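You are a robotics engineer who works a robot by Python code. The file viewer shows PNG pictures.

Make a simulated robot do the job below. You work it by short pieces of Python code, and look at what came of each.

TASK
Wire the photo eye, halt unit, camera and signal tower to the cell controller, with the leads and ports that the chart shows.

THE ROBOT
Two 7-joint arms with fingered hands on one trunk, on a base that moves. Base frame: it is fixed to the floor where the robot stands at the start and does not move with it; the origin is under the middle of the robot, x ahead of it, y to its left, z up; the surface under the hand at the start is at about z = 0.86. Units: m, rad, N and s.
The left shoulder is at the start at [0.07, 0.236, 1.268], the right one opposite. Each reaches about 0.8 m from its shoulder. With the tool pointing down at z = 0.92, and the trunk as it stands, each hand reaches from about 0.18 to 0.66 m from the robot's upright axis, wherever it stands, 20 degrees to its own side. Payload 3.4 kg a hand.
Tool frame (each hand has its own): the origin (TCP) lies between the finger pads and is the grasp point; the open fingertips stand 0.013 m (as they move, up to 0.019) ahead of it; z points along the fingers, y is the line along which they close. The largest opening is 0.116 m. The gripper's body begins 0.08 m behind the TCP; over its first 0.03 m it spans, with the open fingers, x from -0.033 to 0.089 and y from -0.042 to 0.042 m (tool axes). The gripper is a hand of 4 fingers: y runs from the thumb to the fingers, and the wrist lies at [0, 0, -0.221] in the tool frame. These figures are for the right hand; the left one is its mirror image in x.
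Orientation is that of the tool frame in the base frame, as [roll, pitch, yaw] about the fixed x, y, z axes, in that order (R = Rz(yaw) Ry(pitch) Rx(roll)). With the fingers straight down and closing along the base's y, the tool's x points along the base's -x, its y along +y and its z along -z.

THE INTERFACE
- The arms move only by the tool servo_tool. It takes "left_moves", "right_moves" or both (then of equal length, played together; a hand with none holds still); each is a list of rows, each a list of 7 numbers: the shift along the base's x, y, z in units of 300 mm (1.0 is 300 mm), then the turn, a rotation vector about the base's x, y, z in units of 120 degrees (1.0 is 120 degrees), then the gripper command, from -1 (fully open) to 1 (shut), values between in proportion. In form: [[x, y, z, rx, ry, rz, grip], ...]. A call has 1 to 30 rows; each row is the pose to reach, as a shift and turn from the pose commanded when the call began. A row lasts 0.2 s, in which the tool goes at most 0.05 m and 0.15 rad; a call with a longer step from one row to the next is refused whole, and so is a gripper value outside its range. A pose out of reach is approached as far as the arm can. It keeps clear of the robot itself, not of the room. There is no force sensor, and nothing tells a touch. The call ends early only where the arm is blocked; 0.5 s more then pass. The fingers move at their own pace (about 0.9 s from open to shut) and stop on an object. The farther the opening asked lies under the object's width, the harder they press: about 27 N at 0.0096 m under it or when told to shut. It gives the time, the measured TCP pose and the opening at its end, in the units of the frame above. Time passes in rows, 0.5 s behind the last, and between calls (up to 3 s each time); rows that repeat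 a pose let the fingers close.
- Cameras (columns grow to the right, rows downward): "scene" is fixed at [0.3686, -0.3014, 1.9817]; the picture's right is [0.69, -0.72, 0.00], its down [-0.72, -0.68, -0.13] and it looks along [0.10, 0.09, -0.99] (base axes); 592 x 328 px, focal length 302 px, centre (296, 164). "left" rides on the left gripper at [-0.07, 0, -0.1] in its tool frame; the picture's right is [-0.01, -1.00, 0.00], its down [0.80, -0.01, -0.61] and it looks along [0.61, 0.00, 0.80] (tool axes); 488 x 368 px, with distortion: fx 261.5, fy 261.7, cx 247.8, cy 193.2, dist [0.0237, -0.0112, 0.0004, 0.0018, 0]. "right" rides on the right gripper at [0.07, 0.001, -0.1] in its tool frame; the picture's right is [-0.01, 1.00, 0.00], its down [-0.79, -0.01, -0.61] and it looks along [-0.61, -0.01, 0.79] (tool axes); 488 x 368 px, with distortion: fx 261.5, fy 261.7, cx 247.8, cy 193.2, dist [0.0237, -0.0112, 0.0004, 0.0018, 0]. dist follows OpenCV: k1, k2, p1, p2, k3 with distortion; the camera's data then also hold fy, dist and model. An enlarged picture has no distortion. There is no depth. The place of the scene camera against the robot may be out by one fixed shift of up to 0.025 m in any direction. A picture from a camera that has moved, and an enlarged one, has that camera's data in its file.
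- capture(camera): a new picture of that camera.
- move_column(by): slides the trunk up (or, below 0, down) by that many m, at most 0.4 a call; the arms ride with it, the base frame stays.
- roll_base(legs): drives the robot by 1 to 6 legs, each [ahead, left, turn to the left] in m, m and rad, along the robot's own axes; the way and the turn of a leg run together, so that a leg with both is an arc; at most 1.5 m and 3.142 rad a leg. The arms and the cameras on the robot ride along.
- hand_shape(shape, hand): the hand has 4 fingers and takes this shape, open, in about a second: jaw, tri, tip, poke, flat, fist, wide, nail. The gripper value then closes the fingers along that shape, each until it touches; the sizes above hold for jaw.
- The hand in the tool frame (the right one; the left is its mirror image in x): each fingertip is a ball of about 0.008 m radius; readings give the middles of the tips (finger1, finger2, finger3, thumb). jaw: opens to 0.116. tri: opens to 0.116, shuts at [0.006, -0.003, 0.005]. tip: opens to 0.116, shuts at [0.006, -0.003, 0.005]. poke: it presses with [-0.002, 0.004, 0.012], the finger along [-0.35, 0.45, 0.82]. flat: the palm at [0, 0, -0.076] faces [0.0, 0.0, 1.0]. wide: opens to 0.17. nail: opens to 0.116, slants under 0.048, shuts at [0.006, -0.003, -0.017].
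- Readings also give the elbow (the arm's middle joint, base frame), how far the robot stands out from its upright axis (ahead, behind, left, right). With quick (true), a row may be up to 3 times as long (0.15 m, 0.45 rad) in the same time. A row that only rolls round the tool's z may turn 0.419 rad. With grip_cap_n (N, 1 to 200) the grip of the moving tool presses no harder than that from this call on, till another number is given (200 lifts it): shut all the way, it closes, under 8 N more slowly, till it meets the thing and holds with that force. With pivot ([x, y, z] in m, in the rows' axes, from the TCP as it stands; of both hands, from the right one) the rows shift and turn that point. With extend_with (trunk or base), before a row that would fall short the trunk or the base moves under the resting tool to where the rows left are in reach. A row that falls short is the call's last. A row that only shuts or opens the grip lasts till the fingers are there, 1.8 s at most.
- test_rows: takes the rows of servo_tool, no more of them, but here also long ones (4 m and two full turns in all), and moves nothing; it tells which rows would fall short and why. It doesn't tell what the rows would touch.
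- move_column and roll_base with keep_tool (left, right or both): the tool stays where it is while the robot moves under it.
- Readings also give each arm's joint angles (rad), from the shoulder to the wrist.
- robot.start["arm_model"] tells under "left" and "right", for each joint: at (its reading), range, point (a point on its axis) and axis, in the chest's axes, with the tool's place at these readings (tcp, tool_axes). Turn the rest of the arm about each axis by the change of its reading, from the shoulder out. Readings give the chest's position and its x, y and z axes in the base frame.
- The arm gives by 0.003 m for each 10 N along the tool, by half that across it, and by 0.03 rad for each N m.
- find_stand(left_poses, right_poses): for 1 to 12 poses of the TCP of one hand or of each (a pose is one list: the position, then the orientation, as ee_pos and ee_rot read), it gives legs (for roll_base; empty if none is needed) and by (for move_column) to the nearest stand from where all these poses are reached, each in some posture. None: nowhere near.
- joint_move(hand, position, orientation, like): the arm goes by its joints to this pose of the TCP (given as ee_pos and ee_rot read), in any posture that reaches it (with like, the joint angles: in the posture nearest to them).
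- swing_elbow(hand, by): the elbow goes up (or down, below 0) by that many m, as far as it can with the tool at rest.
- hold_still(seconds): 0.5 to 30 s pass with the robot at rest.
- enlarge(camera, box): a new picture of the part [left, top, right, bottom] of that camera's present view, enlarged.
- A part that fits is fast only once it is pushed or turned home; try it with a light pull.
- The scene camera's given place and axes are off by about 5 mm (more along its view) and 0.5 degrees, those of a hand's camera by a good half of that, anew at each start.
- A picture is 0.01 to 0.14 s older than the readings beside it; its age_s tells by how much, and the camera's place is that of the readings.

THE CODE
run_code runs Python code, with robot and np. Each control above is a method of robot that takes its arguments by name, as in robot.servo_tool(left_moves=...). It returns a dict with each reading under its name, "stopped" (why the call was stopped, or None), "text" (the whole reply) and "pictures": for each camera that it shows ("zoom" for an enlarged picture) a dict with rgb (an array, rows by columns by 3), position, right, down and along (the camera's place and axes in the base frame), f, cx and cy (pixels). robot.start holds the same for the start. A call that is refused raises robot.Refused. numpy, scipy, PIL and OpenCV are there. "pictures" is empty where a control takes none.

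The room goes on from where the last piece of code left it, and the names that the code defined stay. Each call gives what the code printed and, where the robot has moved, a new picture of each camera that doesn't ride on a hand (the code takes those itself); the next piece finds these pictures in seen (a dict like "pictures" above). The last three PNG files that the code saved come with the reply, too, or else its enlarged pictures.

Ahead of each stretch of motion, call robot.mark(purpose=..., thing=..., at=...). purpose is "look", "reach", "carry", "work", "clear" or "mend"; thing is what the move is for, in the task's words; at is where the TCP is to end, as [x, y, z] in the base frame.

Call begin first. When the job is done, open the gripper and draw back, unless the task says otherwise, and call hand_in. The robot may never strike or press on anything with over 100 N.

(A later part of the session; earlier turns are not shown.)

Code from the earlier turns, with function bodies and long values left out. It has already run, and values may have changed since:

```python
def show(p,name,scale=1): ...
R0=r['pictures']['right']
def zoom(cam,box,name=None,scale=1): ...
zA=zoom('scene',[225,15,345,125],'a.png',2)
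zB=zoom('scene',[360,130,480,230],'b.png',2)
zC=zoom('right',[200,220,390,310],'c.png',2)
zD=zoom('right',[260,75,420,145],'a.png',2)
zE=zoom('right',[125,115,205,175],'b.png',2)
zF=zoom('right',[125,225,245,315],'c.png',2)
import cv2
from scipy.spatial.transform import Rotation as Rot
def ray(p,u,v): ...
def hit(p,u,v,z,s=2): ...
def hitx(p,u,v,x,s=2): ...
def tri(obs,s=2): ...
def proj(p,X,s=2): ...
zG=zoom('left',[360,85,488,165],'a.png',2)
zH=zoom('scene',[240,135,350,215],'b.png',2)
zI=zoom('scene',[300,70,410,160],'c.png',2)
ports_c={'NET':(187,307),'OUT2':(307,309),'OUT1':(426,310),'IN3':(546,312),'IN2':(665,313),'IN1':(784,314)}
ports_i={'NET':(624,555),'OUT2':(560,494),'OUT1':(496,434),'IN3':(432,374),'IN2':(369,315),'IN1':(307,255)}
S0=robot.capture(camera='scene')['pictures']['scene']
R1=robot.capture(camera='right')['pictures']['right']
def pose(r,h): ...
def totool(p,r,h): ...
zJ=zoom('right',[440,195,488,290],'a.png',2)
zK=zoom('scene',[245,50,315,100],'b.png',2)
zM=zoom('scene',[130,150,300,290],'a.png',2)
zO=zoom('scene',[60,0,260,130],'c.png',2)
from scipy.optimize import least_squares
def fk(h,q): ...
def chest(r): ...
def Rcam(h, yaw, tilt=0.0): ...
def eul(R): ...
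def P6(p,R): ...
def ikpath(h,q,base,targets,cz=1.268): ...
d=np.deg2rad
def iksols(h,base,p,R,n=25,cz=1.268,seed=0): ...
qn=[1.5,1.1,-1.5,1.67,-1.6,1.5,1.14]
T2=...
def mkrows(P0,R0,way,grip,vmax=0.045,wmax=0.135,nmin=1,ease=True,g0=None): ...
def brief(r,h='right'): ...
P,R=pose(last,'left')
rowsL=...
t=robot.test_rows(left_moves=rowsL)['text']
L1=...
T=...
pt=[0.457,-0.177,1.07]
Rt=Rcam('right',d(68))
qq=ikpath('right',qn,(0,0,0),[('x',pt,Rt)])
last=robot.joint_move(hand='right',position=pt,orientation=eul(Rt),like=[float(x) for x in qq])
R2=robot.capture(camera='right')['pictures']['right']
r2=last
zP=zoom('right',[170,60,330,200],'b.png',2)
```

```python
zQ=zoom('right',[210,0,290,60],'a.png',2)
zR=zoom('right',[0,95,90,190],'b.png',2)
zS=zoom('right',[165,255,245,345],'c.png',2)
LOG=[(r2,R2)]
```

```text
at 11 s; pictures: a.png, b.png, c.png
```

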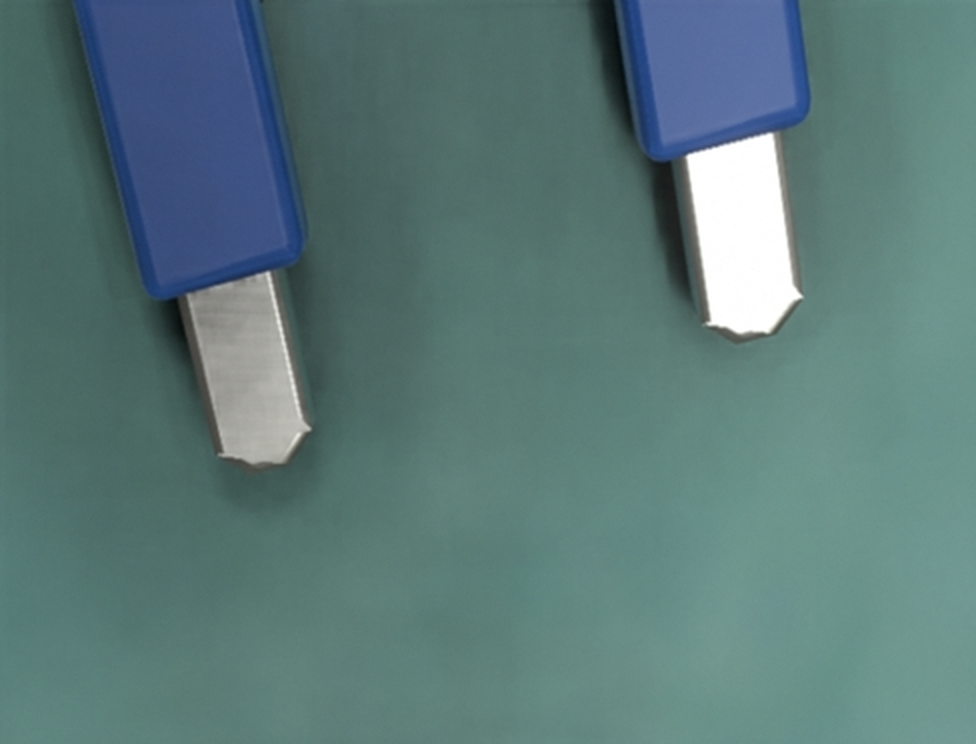

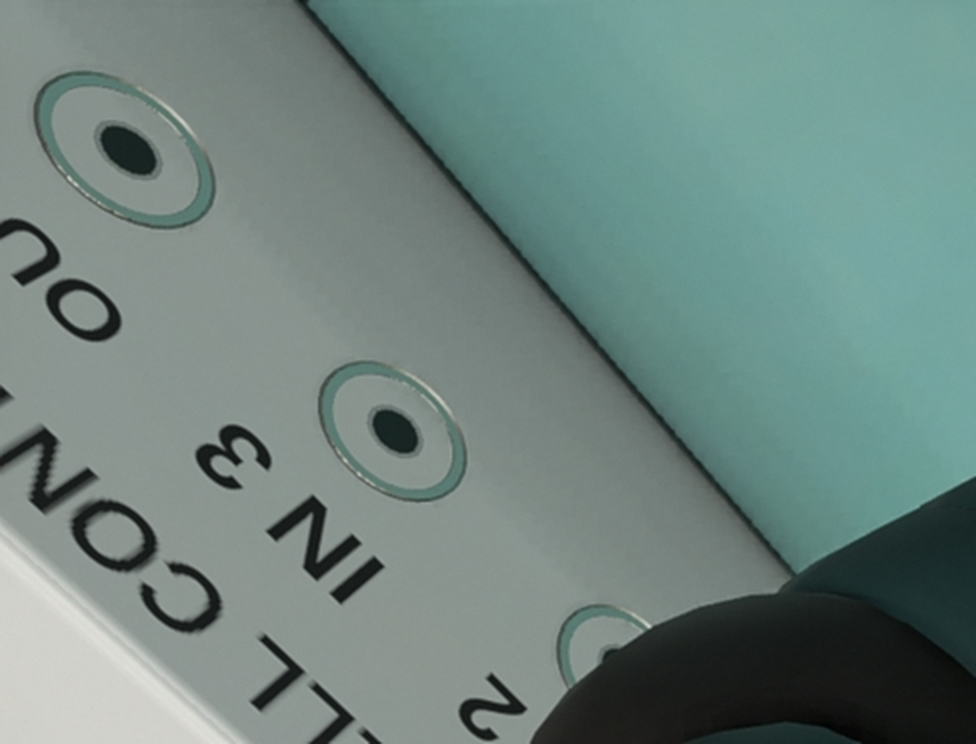

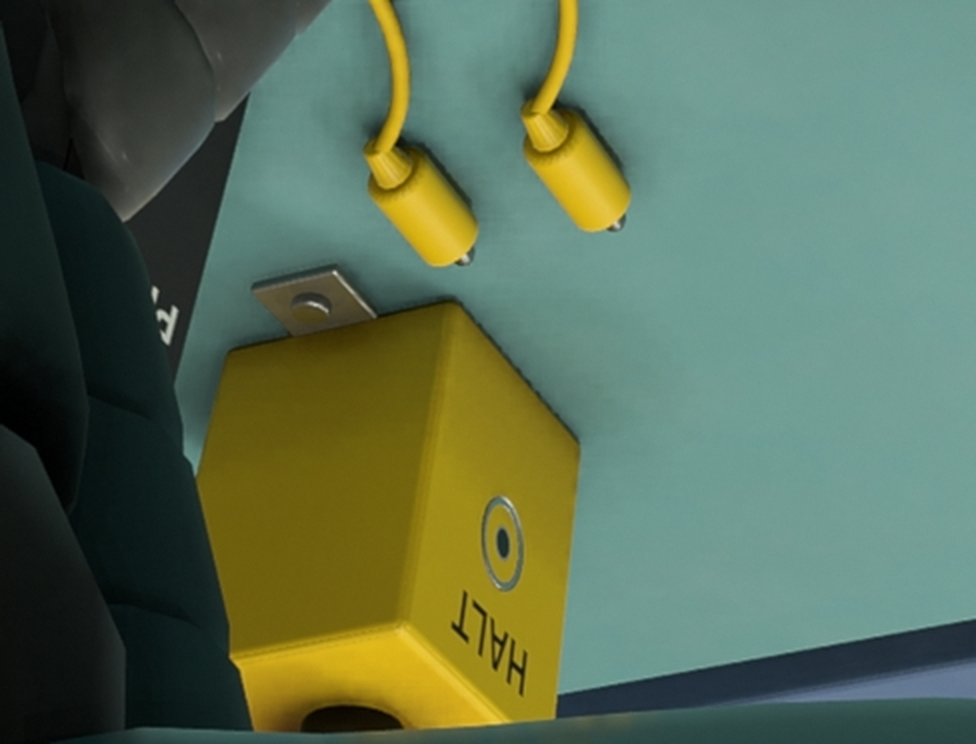

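```python
def leg(r,x,y,th):
    x0,y0,t0=r['robot x, y, heading']; dt=th-t0
    v=Rot.from_euler('z',-(t0+dt/2)).apply([x-x0,y-y0,0])[:2]/np.sinc(dt/2/np.pi)
    return [float(v[0]),float(v[1]),float(dt)]
lg=leg(last,0.11,0.09,d(20)); print(lg)
last=robot.roll_base(legs=[lg]); print(last['text'])
R3=robot.capture(camera='right')['pictures']['right']; show(R3,'a.png',2); LOG.append((last,R3))
```

```text
[0.12301699496268692, 0.06791748835070534, 0.3490658503988659]
clock: 13.3
left_ee_pos: [0.1263, 0.6016, 1.089]
left_ee_rot: [3.141, 0.003, -1.226]
left_gripper_width: 0.1158
left_shape: jaw
left_fingertips: [[-0.0188, 0.0656, 0.0043], [0.0187, 0.0656, 0.0046], [0.019, -0.0664, 0.005], [-0.0194, -0.0651, 0.0053]]
left_joint angles: [1.48, 2.398, -1.363, 2.365, -1.422, 1.625, -0.024]
left_elbow: [-0.1462, 0.4654, 1.2879]
right_ee_pos: [0.599, 0.0754, 1.0708]
right_ee_rot: [3.141, 0.0, -1.602]
right_gripper_width: 0.0279
right_shape: tip
right_fingertips: [[0.019, 0.0225, 0.0044], [-0.0196, 0.0218, 0.005], [-0.0182, -0.022, 0.0048], [0.0194, -0.0231, 0.0045]]
right_joint angles: [1.56, 0.841, -1.484, 1.864, -1.553, 1.649, 1.403]
right_elbow: [0.5109, -0.2143, 1.2696]
trunk travel left (down, up): [-0.774, 0.166]
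robot x, y, heading: [0.1092, 0.0868, 0.349]
stands out: [0.522, 0.263, 0.573, 0.486]
chest position: [0.1109, 0.0879, 1.2669]
chest axes: [[0.9398, 0.3418, -0.0007], [-0.3418, 0.9398, -0.0002], [0.0006, 0.0004, 1.0]]
at 13 s; pictures: scene, a.png
```

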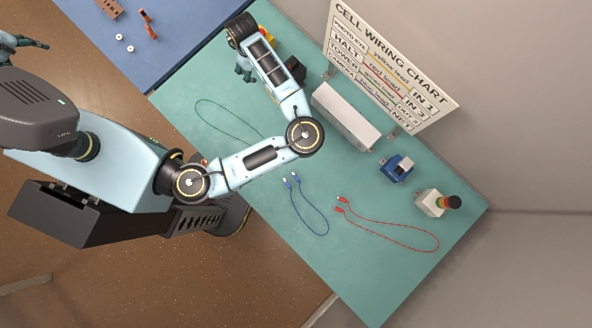

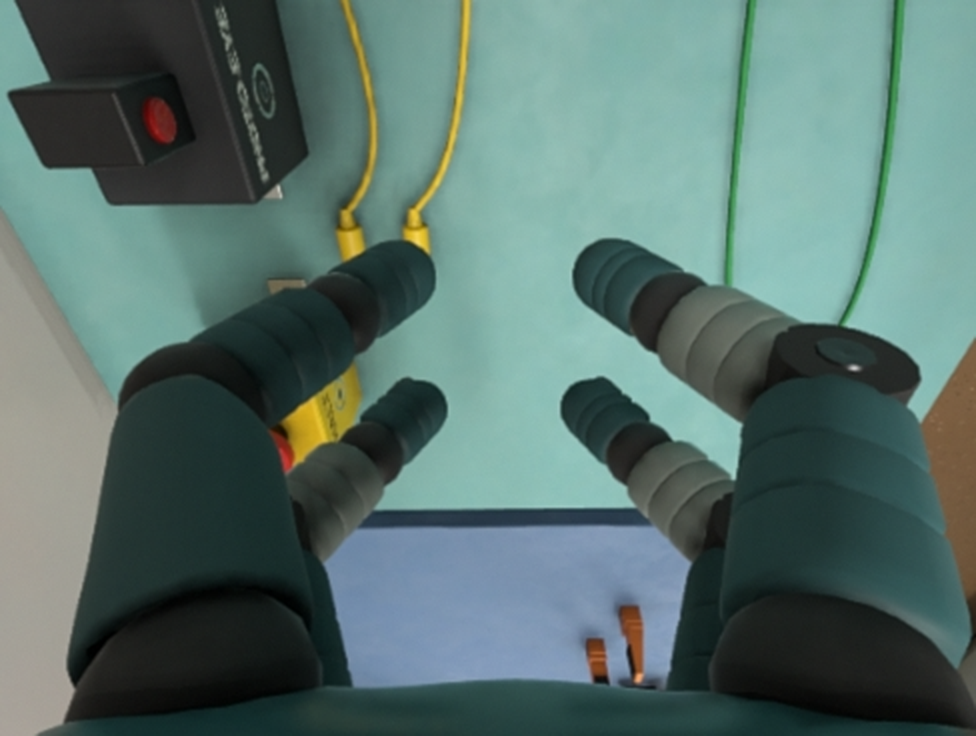

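```python
zT=zoom('right',[0,0,170,125],'a.png',2)
zU=zoom('right',[150,85,230,145],'b.png',2)
zV=zoom('right',[130,170,210,230],'c.png',2)
for r_,p_ in [(robot.start,R0)]+LOG:
    t_=totool(p_,r_,'right'); print(t_['position'],t_['right'],t_['along'])
```

```text
[ 0.0715  0.003  -0.1005] [-0.0093  1.      0.0009] [-0.6062 -0.0063  0.7953]
[ 0.0687  0.0015 -0.0992] [-0.009   0.9999  0.0012] [-0.6058 -0.0064  0.7956]
[ 0.0678  0.0011 -0.0973] [-0.0093  1.     -0.0002] [-0.6065 -0.0056  0.7951]
at 13 s; pictures: a.png, b.png, c.png
```

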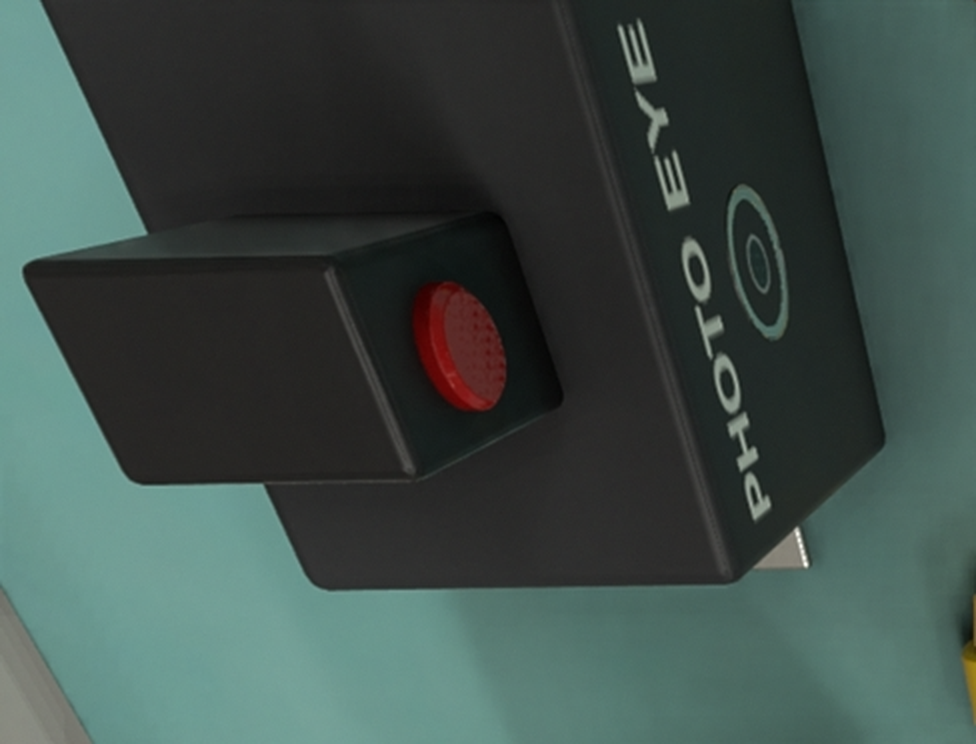

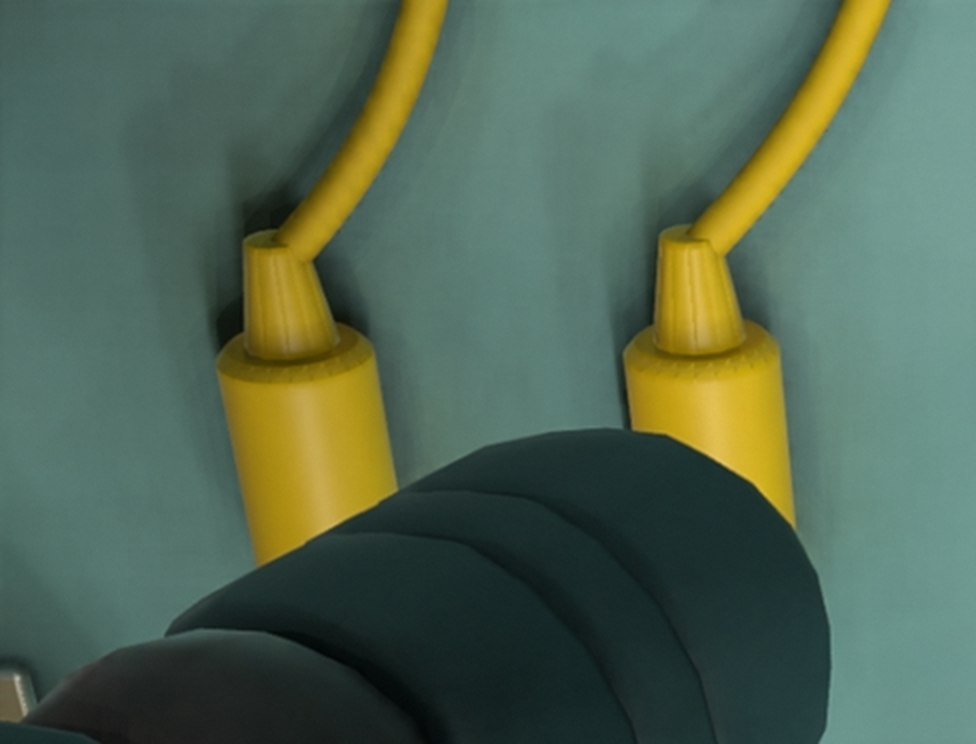

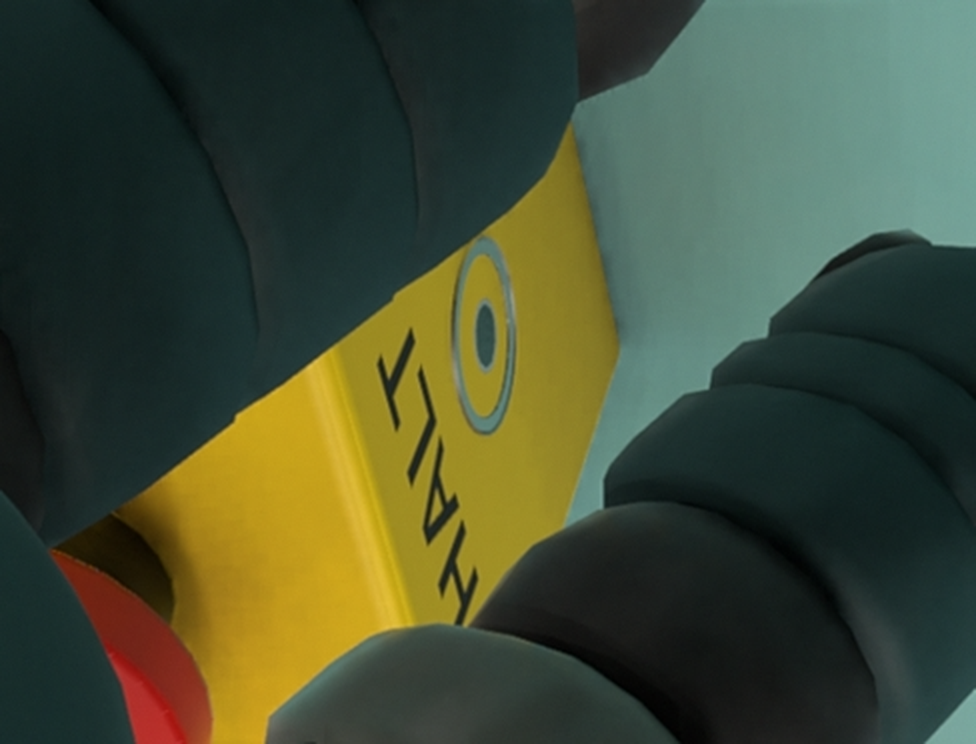

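```python
OBS={}
def ob(n,*l):
    OBS.setdefault(n,[]).extend(l)
ob('G2tip',('r',zD,623,454),('r',zP,553,238),('l',zG,389,249),('s',zH,442,197))
ob('G1tip',('r',zD,648,280),('r',zP,728,142),('s',zH,389,269))
ob('G2boot',('r',zD,835,432),('r',zP,641,412),('l',zG,117,278),('s',zH,363,141))
ob('OUT1',('r',zC,426.5,310),('r',zR,128,150),('s',zI,496,434))
ob('IN3',('r',zC,546,312),('r',zR,395,431),('s',zI,432,374))
for k in ('NET','OUT2','IN2','IN1'): ob(k,('r',zC,*ports_c[k]),('s',zI,*ports_i[k]))
ob('halt',('r',zS,502,544),('r',zV,485,336),('s',zA,417,194))
ob('eye',('r',zT,759,264),('s',zK,687,362))
ob('cam',('r',zF,257,222),('s',zB,395,299))
ob('Ynboot',('r',zU,691,241),('r',zS,538,109),('r',zJ,690,208),('s',zK,407,390))
ob('Yfboot',('r',zU,277,245),('r',zS,381,148),('s',zK,503,299))
ob('haltc1',('r',zS,458,301),('r',zJ,830,350),('s',zK,384,122))
ob('haltc2',('r',zS,580,441),('r',zV,620,349))
ob('eyetop',('r',zT,733,582),('s',zK,594,215))
ob('eyebot',('r',zT,885,441),('s',zK,608,338))
ob('head1',('r',zT,330,260),('s',zK,755,222))
ob('head2',('r',zT,415,477),('s',zK,696,171))
ob('B1tip',('r',zD,364,320),('l',zG,687,452),('r',zQ,748,338))
ob('B2tip',('r',zD,311,485),('l',zG,824,250),('r',zQ,262,465))
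ob('Rftip',('r',zE,806,498),('s',zH,933,511))
ob('Rntip',('r',zE,650,240),('s',zH,901,592))
def corr(p,e):
    A=np.array([p['right'],p['down'],p['along']]).T
    U,_,Vt=np.linalg.svd(A); A=U@Vt
    q=dict(p); q['position']=p['position']+A@e[:3]; B=A@Rot.from_rotvec(e[3:]).as_matrix()
    q['right'],q['down'],q['along']=B.T; return q
ERR={'r':np.zeros(6),'l':np.zeros(6),'s':np.zeros(6)}
def BA(verbose=True):
    names=list(OBS); X0=[tri([(p,u,v) for c,p,u,v in OBS[n]])[0] for n in names]
    sig={'r':[.003]*3+[d(.3)]*3,'l':[.003]*3+[d(.3)]*3,'s':[.012]*3+[d(.5)]*3}
    def f(x):
        E={'r':x[:6],'l':x[6:12],'s':x[12:18]}; res=[E[c]/np.array(sig[c]) for c in 'rls']; cache={}
        for i,n in enumerate(names):
            X=x[18+3*i:21+3*i]
            for c,p,u,v in OBS[n]:
                if id(p) not in cache: cache[id(p)]=corr(p,E[c])
                q=cache[id(p)]; z=(X-q['position'])@q['along']; s=max(1.5,0.0004*2*q['f']/z)
                res.append((proj(q,X)-[u,v])/s)
        return np.concatenate(res)
    sol=least_squares(f,np.r_[ERR['r'],ERR['l'],ERR['s'],np.ravel(X0)],x_scale=1e-3,loss='soft_l1'); x=sol.x
    ERR['r'],ERR['l'],ERR['s']=x[:6],x[6:12],x[12:18]
    cov=np.linalg.inv(sol.jac.T@sol.jac); sd=np.sqrt(np.diag(cov))
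    PT={n:x[18+3*i:21+3*i] for i,n in enumerate(names)}
    if verbose:
        print('r',ERR['r'],sd[:6]); print('s',ERR['s'])
        k=18
        for i,n in enumerate(names):
            m=2*len(OBS[n]); print(n,PT[n],sd[18+3*i:21+3*i],np.round(sol.fun[k:k+m],1)); k+=m
    return PT
PT=BA()
```

```text
r [-0.0042  0.0014  0.0019 -0.0056  0.0037 -0.007 ] [0.0011 0.002  0.0025 0.0024 0.0015 0.0014]
s [ 0.0126 -0.0035  0.0007  0.0041  0.001  -0.0017]
G2tip [ 0.4588 -0.1362  0.8613] [0.0008 0.0006 0.0037] [-0.4  1.9  0.3 -0.2 -1.6  1.1  2.  -0.1]
G1tip [ 0.4175 -0.1408  0.8595] [0.0006 0.0006 0.0037] [-0.4 -0.   0.3  0.3  0.2 -0.1]
G2boot [ 0.4524 -0.0891  0.8619] [0.0009 0.0008 0.0037] [-4.1  0.3  3.4  0.2  0.1 -0.1 -1.  -3.1]
OUT1 [ 0.6973 -0.2378  0.9053] [0.0017 0.0009 0.0035] [ 0.   0.1  0.  -0.   0.   0. ]
IN3 [ 0.6976 -0.1939  0.906 ] [0.0016 0.001  0.0035] [-0.3  0.1  0.2  0.4  0.3  0.3]
NET [ 0.6959 -0.326   0.9052] [0.0019 0.0011 0.0037] [0.5 0.  0.5 0.5]
OUT2 [ 0.6968 -0.2818  0.9053] [0.0017 0.001  0.0037] [ 0.2 -0.   0.2  0.2]
IN2 [ 0.6981 -0.1497  0.906 ] [0.0015 0.001  0.0036] [-0.1  0.  -0.1 -0. ]
IN1 [ 0.6995 -0.1053  0.9053] [0.0015 0.0011 0.0035] [-0.2  0.1 -0.3 -0.1]
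halt [0.7065 0.2144 0.9059] [0.001  0.0015 0.0035] [ 0.1  0.   0.  -0.   0.4 -0.2]
eye [0.7034 0.0452 0.9044] [0.0015 0.0008 0.0044] [ 0.4 -0.3  0.1 -0.5]
cam [ 0.6913 -0.4762  0.9072] [0.002  0.0014 0.0037] [0.1 0.  0.1 0.1]
Ynboot [0.651  0.1109 0.8672] [0.0009 0.0009 0.0033] [-0.3 -0.6 -3.2  0.1  4.8 -3.2  0.1 -0. ]
Yfboot [0.69   0.1104 0.8671] [0.0009 0.0009 0.0034] [-0.2  0.5 -2.4 -0.2 -1.5  1. ]
haltc1 [0.7072 0.1765 0.863 ] [0.001  0.0012 0.0034] [-4.6 -0.3  1.1 -0.4 -0.   0.2]
haltc2 [0.7093 0.253  0.8598] [0.0011 0.0018 0.0037] [ 0.5  0.1 -0.4 -0.2]
eyetop [0.7047 0.0809 0.943 ] [0.0023 0.0017 0.0058] [ 0.1 -0.5 -0.2 -0.5]
eyebot [0.7054 0.0815 0.8611] [0.0021 0.0015 0.0063] [ 0.2 -0.1  0.1 -0.3]
head1 [0.7204 0.0335 0.9813] [0.0019 0.0011 0.004 ] [-0.5  1.4  0.2  1.9]
head2 [0.7203 0.0554 0.9817] [0.002  0.001  0.0042] [ 0.1 -0.2 -0.1 -0.2]
B1tip [ 0.4244 -0.2054  0.8663] [0.0007 0.0005 0.0036] [-0.4  0.4 -0.1 -0.   0.5  0.1]
B2tip [ 0.4637 -0.2114  0.8657] [0.0009 0.0005 0.0036] [-0.2 -0.6  1.1 -1.   1.9  0.5]
Rftip [ 0.5073 -0.3936  0.8686] [0.0014 0.0011 0.0041] [-0.1 -0.  -0.1 -0.1]
Rntip [ 0.471  -0.4076  0.8696] [0.0013 0.0012 0.0043] [0. 0. 0. 0.]
at 13 s; pictures: none, as the robot has not moved
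```

```python
def shift(pa,pb,u,v,w=14):
    a=cv2.cvtColor(pa['rgb'],cv2.COLOR_RGB2GRAY).astype(np.float32); b=cv2.cvtColor(pb['rgb'],cv2.COLOR_RGB2GRAY).astype(np.float32)
    A=cv2.resize(a[v-w:v+w,u-w:u+w],None,fx=10,fy=10,interpolation=cv2.INTER_CUBIC); B=cv2.resize(b[v-w-4:v+w+4,u-w-4:u+w+4],None,fx=10,fy=10,interpolation=cv2.INTER_CUBIC)
    m=cv2.matchTemplate(B,A,cv2.TM_CCOEFF_NORMED); _,mx,_,loc=cv2.minMaxLoc(m); return np.array(loc)/10-4,mx
for u,v,z in [(302,97,0.87),(142,58,0.86),(378,95,0.865),(258,256,0.91),(280,256,0.91)]:
    X=hit(R0,u,v,z,1); print(shift(R0,R1,u,v),proj(R1,X,1)-proj(R0,X,1))
print(R0['right'],R1['right'],R0['along'],R1['along'])
print(tri([(zC,426.5,310),(zR,128,150)]),tri([(zC,546,312),(zR,395,431)]))
print(tri([(zD,623,454),(zP,553,238)]),tri([(zD,648,280),(zP,728,142)]))
print(tri([(zS,502,544),(zV,485,336)]),tri([(zU,691,241),(zS,538,109)]),tri([(zU,277,245),(zS,381,148)]),tri([(zS,580,441),(zV,620,349)]))
```

```text
(array([-0.9,  1. ]), 0.9851446151733398) [-0.0532 -0.5672]
(array([-0.7,  1.4]), 0.985604465007782) [-0.1289 -0.165 ]
(array([-1.3,  1.1]), 0.9734379053115845) [-0.0057 -0.7595]
(array([-0.6,  0.5]), 0.9513759613037109) [ 0.3293 -0.2275]
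(array([-0.7,  0.3]), 0.9330378174781799) [ 0.3436 -0.2738]
[0.0077 1.     0.0007] [0.0101 1.     0.0014] [ 0.6054 -0.0041 -0.7959] [ 0.6047 -0.0049 -0.7965]
(array([ 0.672 , -0.2406,  0.9234]), [0.0013569460692049232, 0.0013569460692049976]) (array([ 0.67  , -0.2002,  0.9264]), [0.0016123302631795048, 0.0016123302631793563])
(array([ 0.4528, -0.138 ,  0.8678]), [0.002341731942944349, 0.002341731942944261]) (array([ 0.4124, -0.143 ,  0.8684]), [0.002390562216746141, 0.0023905622167462166])
(array([0.7046, 0.2115, 0.9032]), [0.00037620573487114826, 0.000376205734871051]) (array([0.647 , 0.1078, 0.8654]), [0.0002447029433299403, 0.00024470294332980345]) (array([0.6861, 0.1065, 0.8657]), [0.00030605947477904964, 0.0003060594747791913]) (array([0.7074, 0.2497, 0.8569]), [0.0005405898423185427, 0.0005405898423184941])
at 13 s; pictures: none, as the robot has not moved
```

```python
zW=zoom('right',[180,110,325,220],'a.png',2); print(zW['f'],zW['cx'],zW['cy'])
zX=zoom('right',[190,175,315,235],'b.png',2); print(zX['f'],zX['cx'],zX['cy'])
```

```text
882.3 228.5 281.0
1022.2 225.9 140.1
at 13 s; pictures: a.png, b.png
```

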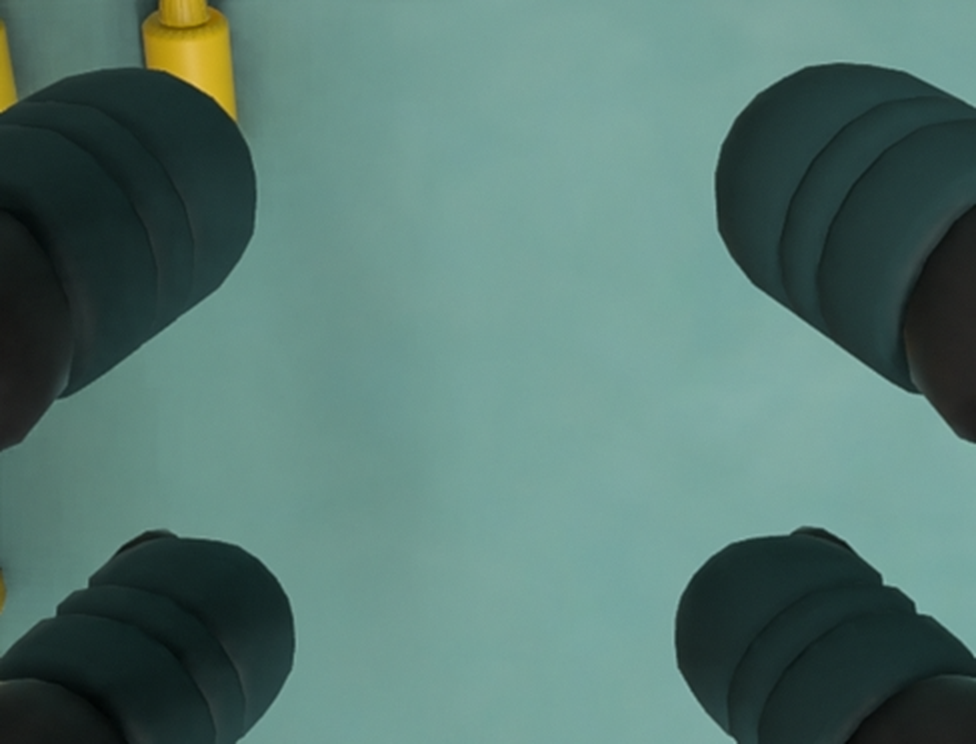

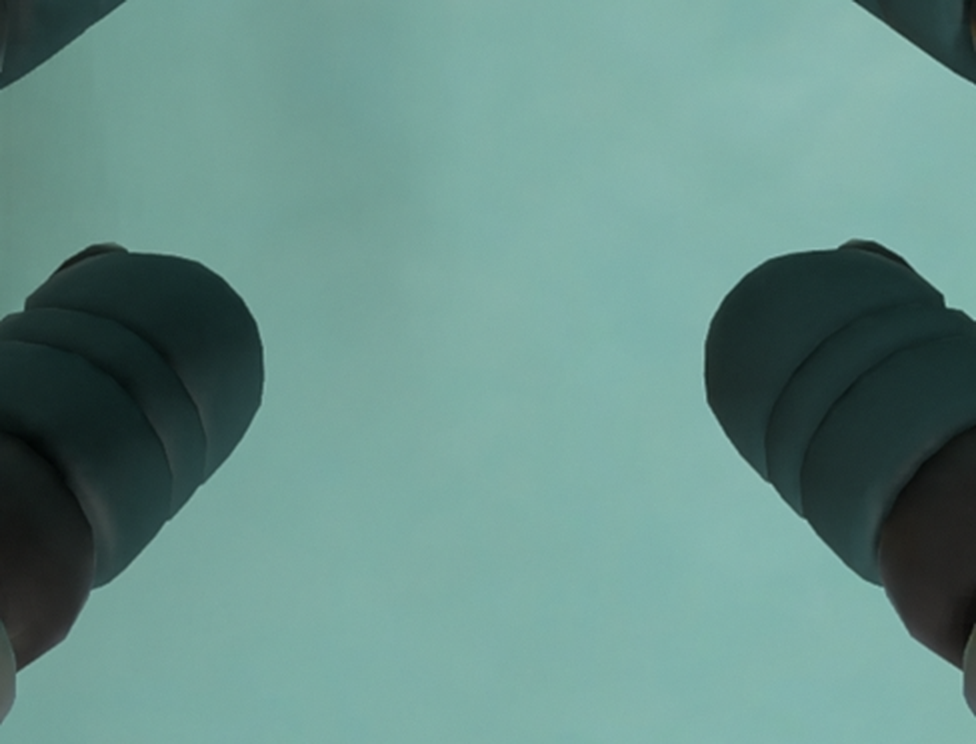

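```python
def camT(p):
    A=np.array([p['right'],p['down'],p['along']]).T; U,_,Vt=np.linalg.svd(A); return np.array(p['position']),U@Vt
ST={}   # state key -> dict(ee pose, given camera pose)
def key(p): return tuple(np.round(np.r_[p['position'],p['along']],4))
def addstate(r,p):
    ST[key(p)]=dict(ee=pose(r,'right'),cam=camT(p)); return key(p)
addstate(robot.start,R0); addstate({'right_ee_pos':[0.3694,-0.3013,1.1334],'right_ee_rot':[3.14,-0.001,-3.14]},R1)
for r_,p_ in LOG: addstate(r_,p_)
MGp=np.array([0.07,0.001,-0.1])
def MGR():
    return Rot.from_matrix([s['ee'][1].T@s['cam'][1] for s in ST.values()]).mean().as_matrix()
TIPOBS=[([0.019,-0.0222,0.005],zW,134,192),([0.019,0.0222,0.005],zW,838,188),([-0.019,-0.0222,0.005],zW,192,640),([-0.019,0.0222,0.005],zW,778,638)]
def withpose(p,P,A):
    q=dict(p); q['position']=P; q['right'],q['down'],q['along']=A.T; return q
from scipy.sparse import lil_matrix
EXTRA=[]
def BA(verbose=True,show_only=None):
    global MP,MR,TP,PT
    names=[n for n in OBS if len(OBS[n])>1]; X0=[tri([(p,u,v) for c,p,u,v in OBS[n]])[0] for n in names]
    ks=list(ST); G=MGR(); nk=len(ks); idx={k:i for i,k in enumerate(ks)}
    base=[]
    for k in ks:
        s=ST[k]; Rc=s['cam'][1]@G.T; Rm=Rot.from_matrix([Rc,s['ee'][1]]).mean().as_matrix()
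        base.append(((s['ee'][0]+s['cam'][0]-Rm@MGp)/2,Rm))
    sig={'r':[.002]*3+[d(.3)]*3,'l':[.003]*3+[d(.3)]*3,'s':[.012]*3+[d(.5)]*3}
    o=18+6*nk
    def unpack(x):
        mp=MGp+x[:3]; mr=G@Rot.from_rotvec(x[3:6]).as_matrix()
        dx=x[18:o].reshape(-1,6); dR=Rot.from_rotvec(dx[:,3:]).as_matrix()
        tp=[(base[i][0]+dx[i,:3],dR[i]@base[i][1]) for i in range(nk)]
        return mp,mr,tp
    def f(x):
        E={'r':x[:6],'l':x[6:12],'s':x[12:18]}; res=[E[c]/np.array(sig[c]) for c in 'rls']; cache={}
        mp,mr,tp=unpack(x)
        res.append((x[18:o].reshape(-1,6)/np.array([.0007]*3+[.0012]*3)).ravel())
        for X,p,u,v in TIPOBS: res.append((proj(withpose(p,mp,mr),X)-[u,v])/7)
        for i,n in enumerate(names):
            X=x[o+3*i:o+3+3*i]
            for c,p,u,v in OBS[n]:
                if id(p) not in cache:
                    if c=='r':
                        P,R=tp[idx[key(p)]]; cache[id(p)]=withpose(p,P+R@mp,R@mr)
                    else: cache[id(p)]=corr(p,E[c])
                q=cache[id(p)]; z=(X-q['position'])@q['along']; s=max(1.2,(0.00015 if n in PORTS else 0.0007)*2*q['f']/z)
                res.append((proj(q,X)-[u,v])/s)
        D={n:x[o+3*i:o+3+3*i] for i,n in enumerate(names)}
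        for g in EXTRA: res.append(np.atleast_1d(g(D)))
        return np.concatenate(res)
    sol=least_squares(f,np.r_[np.zeros(o),np.ravel(X0)],x_scale=1e-3,loss='soft_l1',max_nfev=25); x=sol.x
    ERR['r'],ERR['l'],ERR['s']=x[:6],x[6:12],x[12:18]
    MP,MR,tp=unpack(x); TP=dict(zip(ks,tp))
    sd=np.sqrt(np.diag(np.linalg.inv(sol.jac.T@sol.jac)))
    PT={n:x[o+3*i:o+3+3*i] for i,n in enumerate(names)}
    if verbose:
        print('r',ERR['r'],sd[:6]); print('s',ERR['s']); print('poses mm/mrad',np.round(x[18:o].reshape(-1,6)[-6:]*1e3,1)); print('tips',np.round(sol.fun[o:o+2*len(TIPOBS)],1))
        k=o+2*len(TIPOBS)
        for i,n in enumerate(names):
            m=2*len(OBS[n])
            if show_only is None or n in show_only: print(n,PT[n],sd[o+3*i:o+3+3*i],np.round(sol.fun[k:k+m],1))
            k+=m
PORTS={'NET','OUT2','OUT1','IN3','IN2','IN1','halt','eye','cam','tower'}
CP=['IN1','IN2','IN3','OUT1','OUT2','NET']
EXTRA=[lambda D:np.concatenate([(D[CP[i]]-2*D[CP[i+1]]+D[CP[i+2]])/0.0002 for i in range(4)]),
       lambda D:(D['IN1'][2]-D['NET'][2])/0.0005,
       lambda D:np.array([D[n][2]-D['Ynboot'][2] for n in('Yfboot','G2boot','G2tip','G1tip','Rftip','Rntip')])/0.001,
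       lambda D:np.array([D[n][2]-D['haltc1'][2] for n in('haltc2','eyebot')])/0.001]
import time; t0=time.time(); BA(); print(time.time()-t0)
```

```text
r [ 0.0002 -0.0015 -0.0027  0.0013  0.0028 -0.0025] [0.0009 0.0007 0.0014 0.0031 0.0036 0.0041]
s [ 0.0012 -0.0002  0.0048  0.0016  0.0028  0.0051]
poses mm/mrad [[-1.4  0.2  0.7 -0.2 -0.4  1.7]
 [-1.1 -0.  -1.3 -0.9  1.1  0.8]
 [-2.8  4.7 -0.2 -0.3  1.  -1.3]
 [-4.7 -0.   2.3  0.6  0.9  0.7]]
tips [-0.1  0.5 -4.8  0.5 -0.4 -0.4 -4.  -0.5]
G2tip [ 0.4506 -0.1374  0.8708] [0.0021 0.0014 0.0029] [-0.8  0.5  0.6 -0.3 -1.4  1.6  7.1 -0.9]
G1tip [ 0.4099 -0.1413  0.8693] [0.0021 0.0016 0.0034] [-0.1 -0.8  1.1  0.2  5.1 -1.3]
G2boot [ 0.4451 -0.091   0.8706] [0.0022 0.0016 0.0029] [-3.6  0.   1.7  0.2 -0.5  1.1  4.9 -4. ]
OUT1 [ 0.681  -0.238   0.9162] [0.004  0.0016 0.0037] [ 0.6  0.3 -0.7 -0.5  0.1  2.1]
IN3 [ 0.6819 -0.195   0.9162] [0.004  0.0016 0.0037] [ 0.5 -0.2  2.2  2.8  0.9  2.7]
NET [ 0.6792 -0.3238  0.9161] [0.004  0.002  0.0037] [ 0.6  0.6 -0.3  1.3]
OUT2 [ 0.6801 -0.2809  0.9161] [0.0039 0.0017 0.0037] [ 0.5  0.1 -0.3  2. ]
IN2 [ 0.6827 -0.1521  0.9162] [0.0041 0.0017 0.0037] [ 0.7 -0.   1.2  2.8]
IN1 [ 0.6835 -0.1097  0.9163] [0.0042 0.002  0.0037] [-0.7  0.1  1.7  4.9]
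halt [0.7015 0.2133 0.9055] [0.0045 0.0049 0.0037] [-1.4 -0.9  0.6  0.4  4.3 -4. ]
eye [0.6773 0.0336 0.9577] [0.0251 0.0082 0.0641] [  0.   -0.7 -12.1 -13.4]
cam [ 0.6754 -0.4703  0.9166] [0.0048 0.0034 0.0046] [-0.4 -0.1 -1.7 -2.4]
Ynboot [0.6424 0.1072 0.8708] [0.0035 0.0024 0.0028] [ 1.7  1.2 -1.3  0.1 -0.  -0.8  4.2 -0.1]
Yfboot [0.6817 0.1077 0.8692] [0.0037 0.0027 0.0032] [ 2.8  2.8 -0.5 -0.4  2.7 -0.3]
haltc1 [0.6976 0.1737 0.8655] [0.004  0.0031 0.0033] [ 0.4  0.5 -0.  -0.7  1.4 -0.1]
haltc2 [0.7039 0.2514 0.8596] [0.0047 0.0055 0.0044] [-0.1 -0.  -0.2  0.1]
eyetop [0.6656 0.0533 1.0221] [0.0214 0.0163 0.0528] [-3.3  0.2 -6.2  1.8]
eyebot [0.6677 0.0531 0.9519] [0.0238 0.019  0.067 ] [ 0.2 -5.3 -4.3 -2.1]
head1 [0.6951 0.0247 1.0158] [0.0144 0.0029 0.0238] [-1.2  0.3 -5.9  0.9]
head2 [0.6925 0.0425 1.0214] [0.012  0.0047 0.0202] [-1.8  0.3 -5.6  1.8]
B1tip [ 0.4166 -0.2047  0.8767] [0.002  0.0013 0.0031] [ 0.2 -0.1  0.4 -0.8  0.8  0. ]
B2tip [ 0.4551 -0.211   0.8764] [0.0021 0.0013 0.0032] [ 0.1 -0.3  0.8 -1.1  1.3  0.2]
Rftip [ 0.4919 -0.3877  0.888 ] [0.0041 0.0027 0.0076] [-0.5 -0.2 -2.  -0.4]
Rntip [ 0.4566 -0.4008  0.8905] [0.004  0.0031 0.0089] [-0.9 -0.3 -1.8 -0.8]
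8.964858293533325
at 13 s; pictures: none, as the robot has not moved
```

```python
class Sol: pass
def gn(f,x,iters=7,robust=True,h=1e-6):
    x=np.array(x,float)
    for it in range(iters):
        r=f(x); J=np.array([(f(x+h*e)-r)/h for e in np.eye(len(x))]).T
        w=1/np.sqrt(np.sqrt(1+(r/1.5)**2)) if (robust and it>=2) else np.ones(len(r))
        dx=-np.linalg.lstsq(J*w[:,None],r*w,rcond=None)[0]; x=x+dx
        if it>2 and np.abs(dx).max()<2e-5: break
    s=Sol(); s.x=x; s.fun=f(x); s.jac=J*w[:,None]; return s
_ls=least_squares
import inspect
def least_squares(f,x0,**kw):
    if kw.get('loss')=='soft_l1': return gn(f,x0)
    return _ls(f,x0,**kw)
t0=time.time(); BA(); print(time.time()-t0)
```

```text
r [-0.0014 -0.0019  0.0008 -0.0025 -0.0024 -0.0021] [0.0006 0.0004 0.0008 0.0019 0.002  0.0023]
s [ 0.019   0.0016  0.0029  0.0064 -0.0038  0.0015]
poses mm/mrad [[ 0.4 -0.3  0.  -0.3 -0.2 -0.6]
 [-0.3  0.3  0.   0.3  0.2  0.6]
 [-0.5  0.2  0.4  0.3 -0.2  0.3]
 [ 0.2 -0.2 -0.3 -0.2  0.  -0.3]]
tips [ 0.5 -0.3 -0.9 -0.4  0.6  0.6 -0.8  0.4]
G2tip [ 0.4566 -0.1395  0.8667] [0.0007 0.0008 0.0017] [ 0.5  1.  -0.3 -0.1 -1.1  0.7  1.1  0.8]
G1tip [ 0.4159 -0.1443  0.8665] [0.0007 0.0008 0.0018] [ 0.3  0.5 -0.1 -0.1 -0.2  0.5]
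G2boot [ 0.4509 -0.0931  0.8667] [0.0007 0.0008 0.0017] [-1.9  0.1  1.  -0.1  0.3  0.2 -0.7 -2.1]
OUT1 [ 0.6954 -0.2409  0.9051] [0.0013 0.0009 0.0016] [-0.1  0.1 -0.2  0.3 -0.1  0.1]
IN3 [ 0.6964 -0.197   0.9051] [0.0013 0.0009 0.0016] [-0.2 -0.4  0.2 -0.   0.4 -0. ]
NET [ 0.6936 -0.3287  0.905 ] [0.0015 0.001  0.0016] [0.4 0.4 0.2 0.6]
OUT2 [ 0.6945 -0.2848  0.905 ] [0.0014 0.001  0.0016] [-0.  -0.1 -0.2  0.5]
IN2 [ 0.6973 -0.153   0.9051] [0.0012 0.0009 0.0016] [-0.  -0.2  0.4 -0.5]
IN1 [ 0.6982 -0.1091  0.9051] [0.0012 0.001  0.0016] [0.1 0.  0.  0.2]
halt [0.707  0.2112 0.9053] [0.0013 0.0018 0.0019] [ 0.7  0.1 -0.1 -0.1  0.8 -0.3]
eye [0.7024 0.0415 0.9048] [0.0013 0.0011 0.0026] [ 0.1 -0.1  0.1 -0.3]
cam [ 0.6887 -0.4787  0.9063] [0.0019 0.0014 0.0019] [0.1 0.  0.1 0.2]
Ynboot [0.6504 0.1079 0.8667] [0.0011 0.0013 0.0016] [-0.1  0.1 -1.3 -0.2  0.6 -0.5 -0.2  0.3]
Yfboot [0.6896 0.1071 0.8668] [0.0012 0.0014 0.0018] [-0.1  0.7 -1.2 -0.2 -0.7  0.8]
haltc1 [0.707  0.1748 0.8612] [0.0014 0.0018 0.002 ] [-0.6 -0.6 -0.2  0.1 -1.2 -0.1]
haltc2 [0.7092 0.2479 0.8606] [0.0016 0.0023 0.0022] [ 0.2  0.9 -0.  -0.6]
eyetop [0.7048 0.078  0.941 ] [0.0027 0.0023 0.0063] [ 0.1 -0.4 -0.1 -0.4]
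eyebot [0.7047 0.0779 0.8612] [0.0013 0.0013 0.0022] [0.2 0.3 0.4 0.2]
head1 [0.7202 0.03   0.9801] [0.0019 0.0012 0.0031] [-0.4  0.7  0.1  0.8]
head2 [0.7203 0.052  0.9803] [0.0022 0.0014 0.0036] [ 0.1 -0.4 -0.1 -0.4]
B1tip [ 0.422  -0.2074  0.8725] [0.0008 0.0008 0.0019] [ 0.4  0.   0.1 -0.4  0.2 -0.3]
B2tip [ 0.4606 -0.2137  0.872 ] [0.0008 0.0008 0.0019] [ 0.4 -0.2  0.5 -0.7  0.7 -0.2]
Rftip [ 0.506  -0.3954  0.8668] [0.0013 0.0012 0.0018] [-0.6 -0.4 -0.1 -0.8]
Rntip [ 0.4699 -0.4094  0.8669] [0.0012 0.0012 0.0018] [-0.5 -0.5  0.  -0.8]
2.1042141914367676
at 13 s; pictures: none, as the robot has not moved
```

```python
def true(p):
    k=key(p)
    if k in TP: P,R=TP[k]; return withpose(p,P+R@MP,R@MR)
    if np.linalg.norm(p['position']-S0['position'])<1e-3: return corr(p,ERR['s'])
    return corr(p,ERR['l'])
def depth(p,X): return (np.array(X)-p['position'])@p['along']
ZA=0.867
u=true(zU); print('dia',156/2/u['f']*depth(u,[0.6504,0.12,ZA]),'rear face c',hit(u,702,351,ZA),hit(u,296,354,ZA))
k=true(zK)
for n,a in [('n tip',(297,287)),('n front',(316,304)),('n rear',(386,371)),('n boot',(407,390)),('f tip',(392,198)),('f front',(412,215)),('f rear',(481,281)),('f boot',(503,299))]: print(n,hit(k,*a,ZA))
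p=true(zP)
g=[hit(p,*a,ZA) for a in [(553,238),(572,275),(625,381),(641,412)]]; print(g,[np.linalg.norm(g[i+1]-g[i]) for i in range(3)], 'dia',np.hypot(602-544,260-291)/2/p['f']*depth(p,g[1]))
q=true(zQ)
c=[hit(q,*a,0.8755) for a in [(143,297),(306,257)]]; print('blue w',np.linalg.norm(c[0]-c[1]))
c=[hit(q,*a,0.873) for a in [(178,297),(284,270),(262,468),(231,284)]]; print('blue pin w,l',np.linalg.norm(c[0]-c[1]),np.linalg.norm(c[2]-c[3]))
r_=true(zR)
xs=PT['OUT1'][0]
for a,b in [((42,88),(208,213)),((104,130),(153,171))]: print(np.linalg.norm(hitx(r_,*a,xs)-hitx(r_,*b,xs)))
f_=true(zF); print('net',[hitx(f_,*a,PT['NET'][0]) for a in [(876,213),(932,213),(932,245),(876,245),(860,230),(949,230)]])
c_=true(zC); print('ctrl top',hitx(c_,101,432,0.693),hitx(c_,122,223,0.693), 'cam top',hitx(f_,384,352,0.689))
print('cord',[hit(u,*a,0.862) for a in [(800,125),(870,0),(360,155),(423,0)]],[hit(true(R3),*a,0.862) for a in [(455,120),(467,20),(373,125)]])
```

```text
dia 0.015075249992097256 rear face c [0.6507 0.1184 0.867 ] [0.6898 0.1171 0.867 ]
n tip [0.651 0.154 0.867]
n front [0.6511 0.1461 0.867 ]
n rear [0.6505 0.1165 0.867 ]
n boot [0.6506 0.1079 0.867 ]
f tip [0.6903 0.1531 0.867 ]
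f front [0.6906 0.145  0.867 ]
f rear [0.6899 0.1157 0.867 ]
f boot [0.6903 0.1071 0.867 ]
[array([ 0.4564, -0.1395,  0.867 ]), array([ 0.4554, -0.1302,  0.867 ]), array([ 0.4526, -0.1023,  0.867 ]), array([ 0.4516, -0.0935,  0.867 ])] [np.float64(0.009262545436920722), np.float64(0.028138149466012785), np.float64(0.008814700413340123)] dia 0.014432497953576089
blue w 0.012921825871002988
blue pin w,l 0.008497923894258427 0.01255716690975638
0.020893203481059778
0.006461009791560704
net [array([ 0.6936, -0.3357,  0.9002]), array([ 0.6936, -0.3226,  0.9002]), array([ 0.6936, -0.3223,  0.9097]), array([ 0.6936, -0.3353,  0.9097]), array([ 0.6936, -0.3392,  0.9052]), array([ 0.6936, -0.3185,  0.9053])]
ctrl top [ 0.693  -0.3558  0.9585] [ 0.693  -0.3559  0.8632] cam top [ 0.689  -0.4409  0.9424]
cord [array([0.6394, 0.099 , 0.862 ]), array([0.6317, 0.0881, 0.862 ]), array([0.6813, 0.1001, 0.862 ]), array([0.6727, 0.0865, 0.862 ])] [array([0.6227, 0.0639, 0.862 ]), array([0.6132, 0.0213, 0.862 ]), array([0.6665, 0.0646, 0.862 ])]
at 13 s; pictures: none, as the robot has not moved
```

```python
PIN=np.array([-0.019,0,0.005])
def tp(pinch,yaw,tau=-6,roll=0):
    R=Rot.from_euler('z',d(yaw)).as_matrix()@Rot.from_euler('x',d(roll)).as_matrix()@Rcam('right',0,d(tau)); return np.array(pinch)-R@PIN,R
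def G(w): return float(1-2*(w+0.001)/0.116)
cur=TP[key(R3)]
def go(way,grip,hold=0,test=True,**kw):
    global cur,last
    sk={k:kw.pop(k) for k in list(kw) if k in('grip_cap_n','quick','extend_with')}
    rows=mkrows(cur[0],cur[1],way,grip,**kw); rows+= [rows[-1]]*hold
    if test:
        t=robot.test_rows(right_moves=rows)['text']
        if 'fall short' in t: print(t); raise RuntimeError('short')
    last=robot.servo_tool(right_moves=rows,**sk); brief(last); cur=(np.array(way[-1][0]),way[-1][1]); print(len(rows),'rows; want',cur[0]); return last
def snap(name='a.png'):
    p=robot.capture(camera='right')['pictures']['right']; k=addstate(last,p)
    s=ST[k]; Gm=MGR(); Rm=Rot.from_matrix([s['cam'][1]@Gm.T,s['ee'][1]]).mean().as_matrix(); TP[k]=((s['ee'][0]+s['cam'][0]-Rm@MGp)/2,Rm)
    if name: show(p,name,2)
    print('est',TP[k][0],'rot err',Rot.from_matrix(Rm@cur[1].T).as_rotvec(),'pinch',TP[k][0]+Rm@PIN)
    return p
robot.mark(purpose='reach',thing='yellow lead, first plug',at=list(map(float,tp([0.6507,0.126,0.869],89.5)[0])))
go([tp([0.645,0.122,0.96],89.5),tp([0.6507,0.126,0.897],89.5)],G(0.023))
R4=snap(); z4=zoom('right',[190,150,315,245],'b.png',2)
```

```text
t 14.9 stopped None pos [0.6512, 0.1117, 0.9027] rot [3.136, -0.104, -1.575] w 0.0246 q [1.316, 0.518, -1.648, 1.353, -1.78, 1.424, 1.225] elbow [0.5228, -0.132, 1.1993]
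5 rows; want [0.6505 0.1076 0.904 ]
est [0.6516 0.1116 0.9021] rot err [0.0011 0.0053 0.0043] pinch [0.6517 0.13   0.8952]
at 15 s; pictures: scene, a.png, b.png
```

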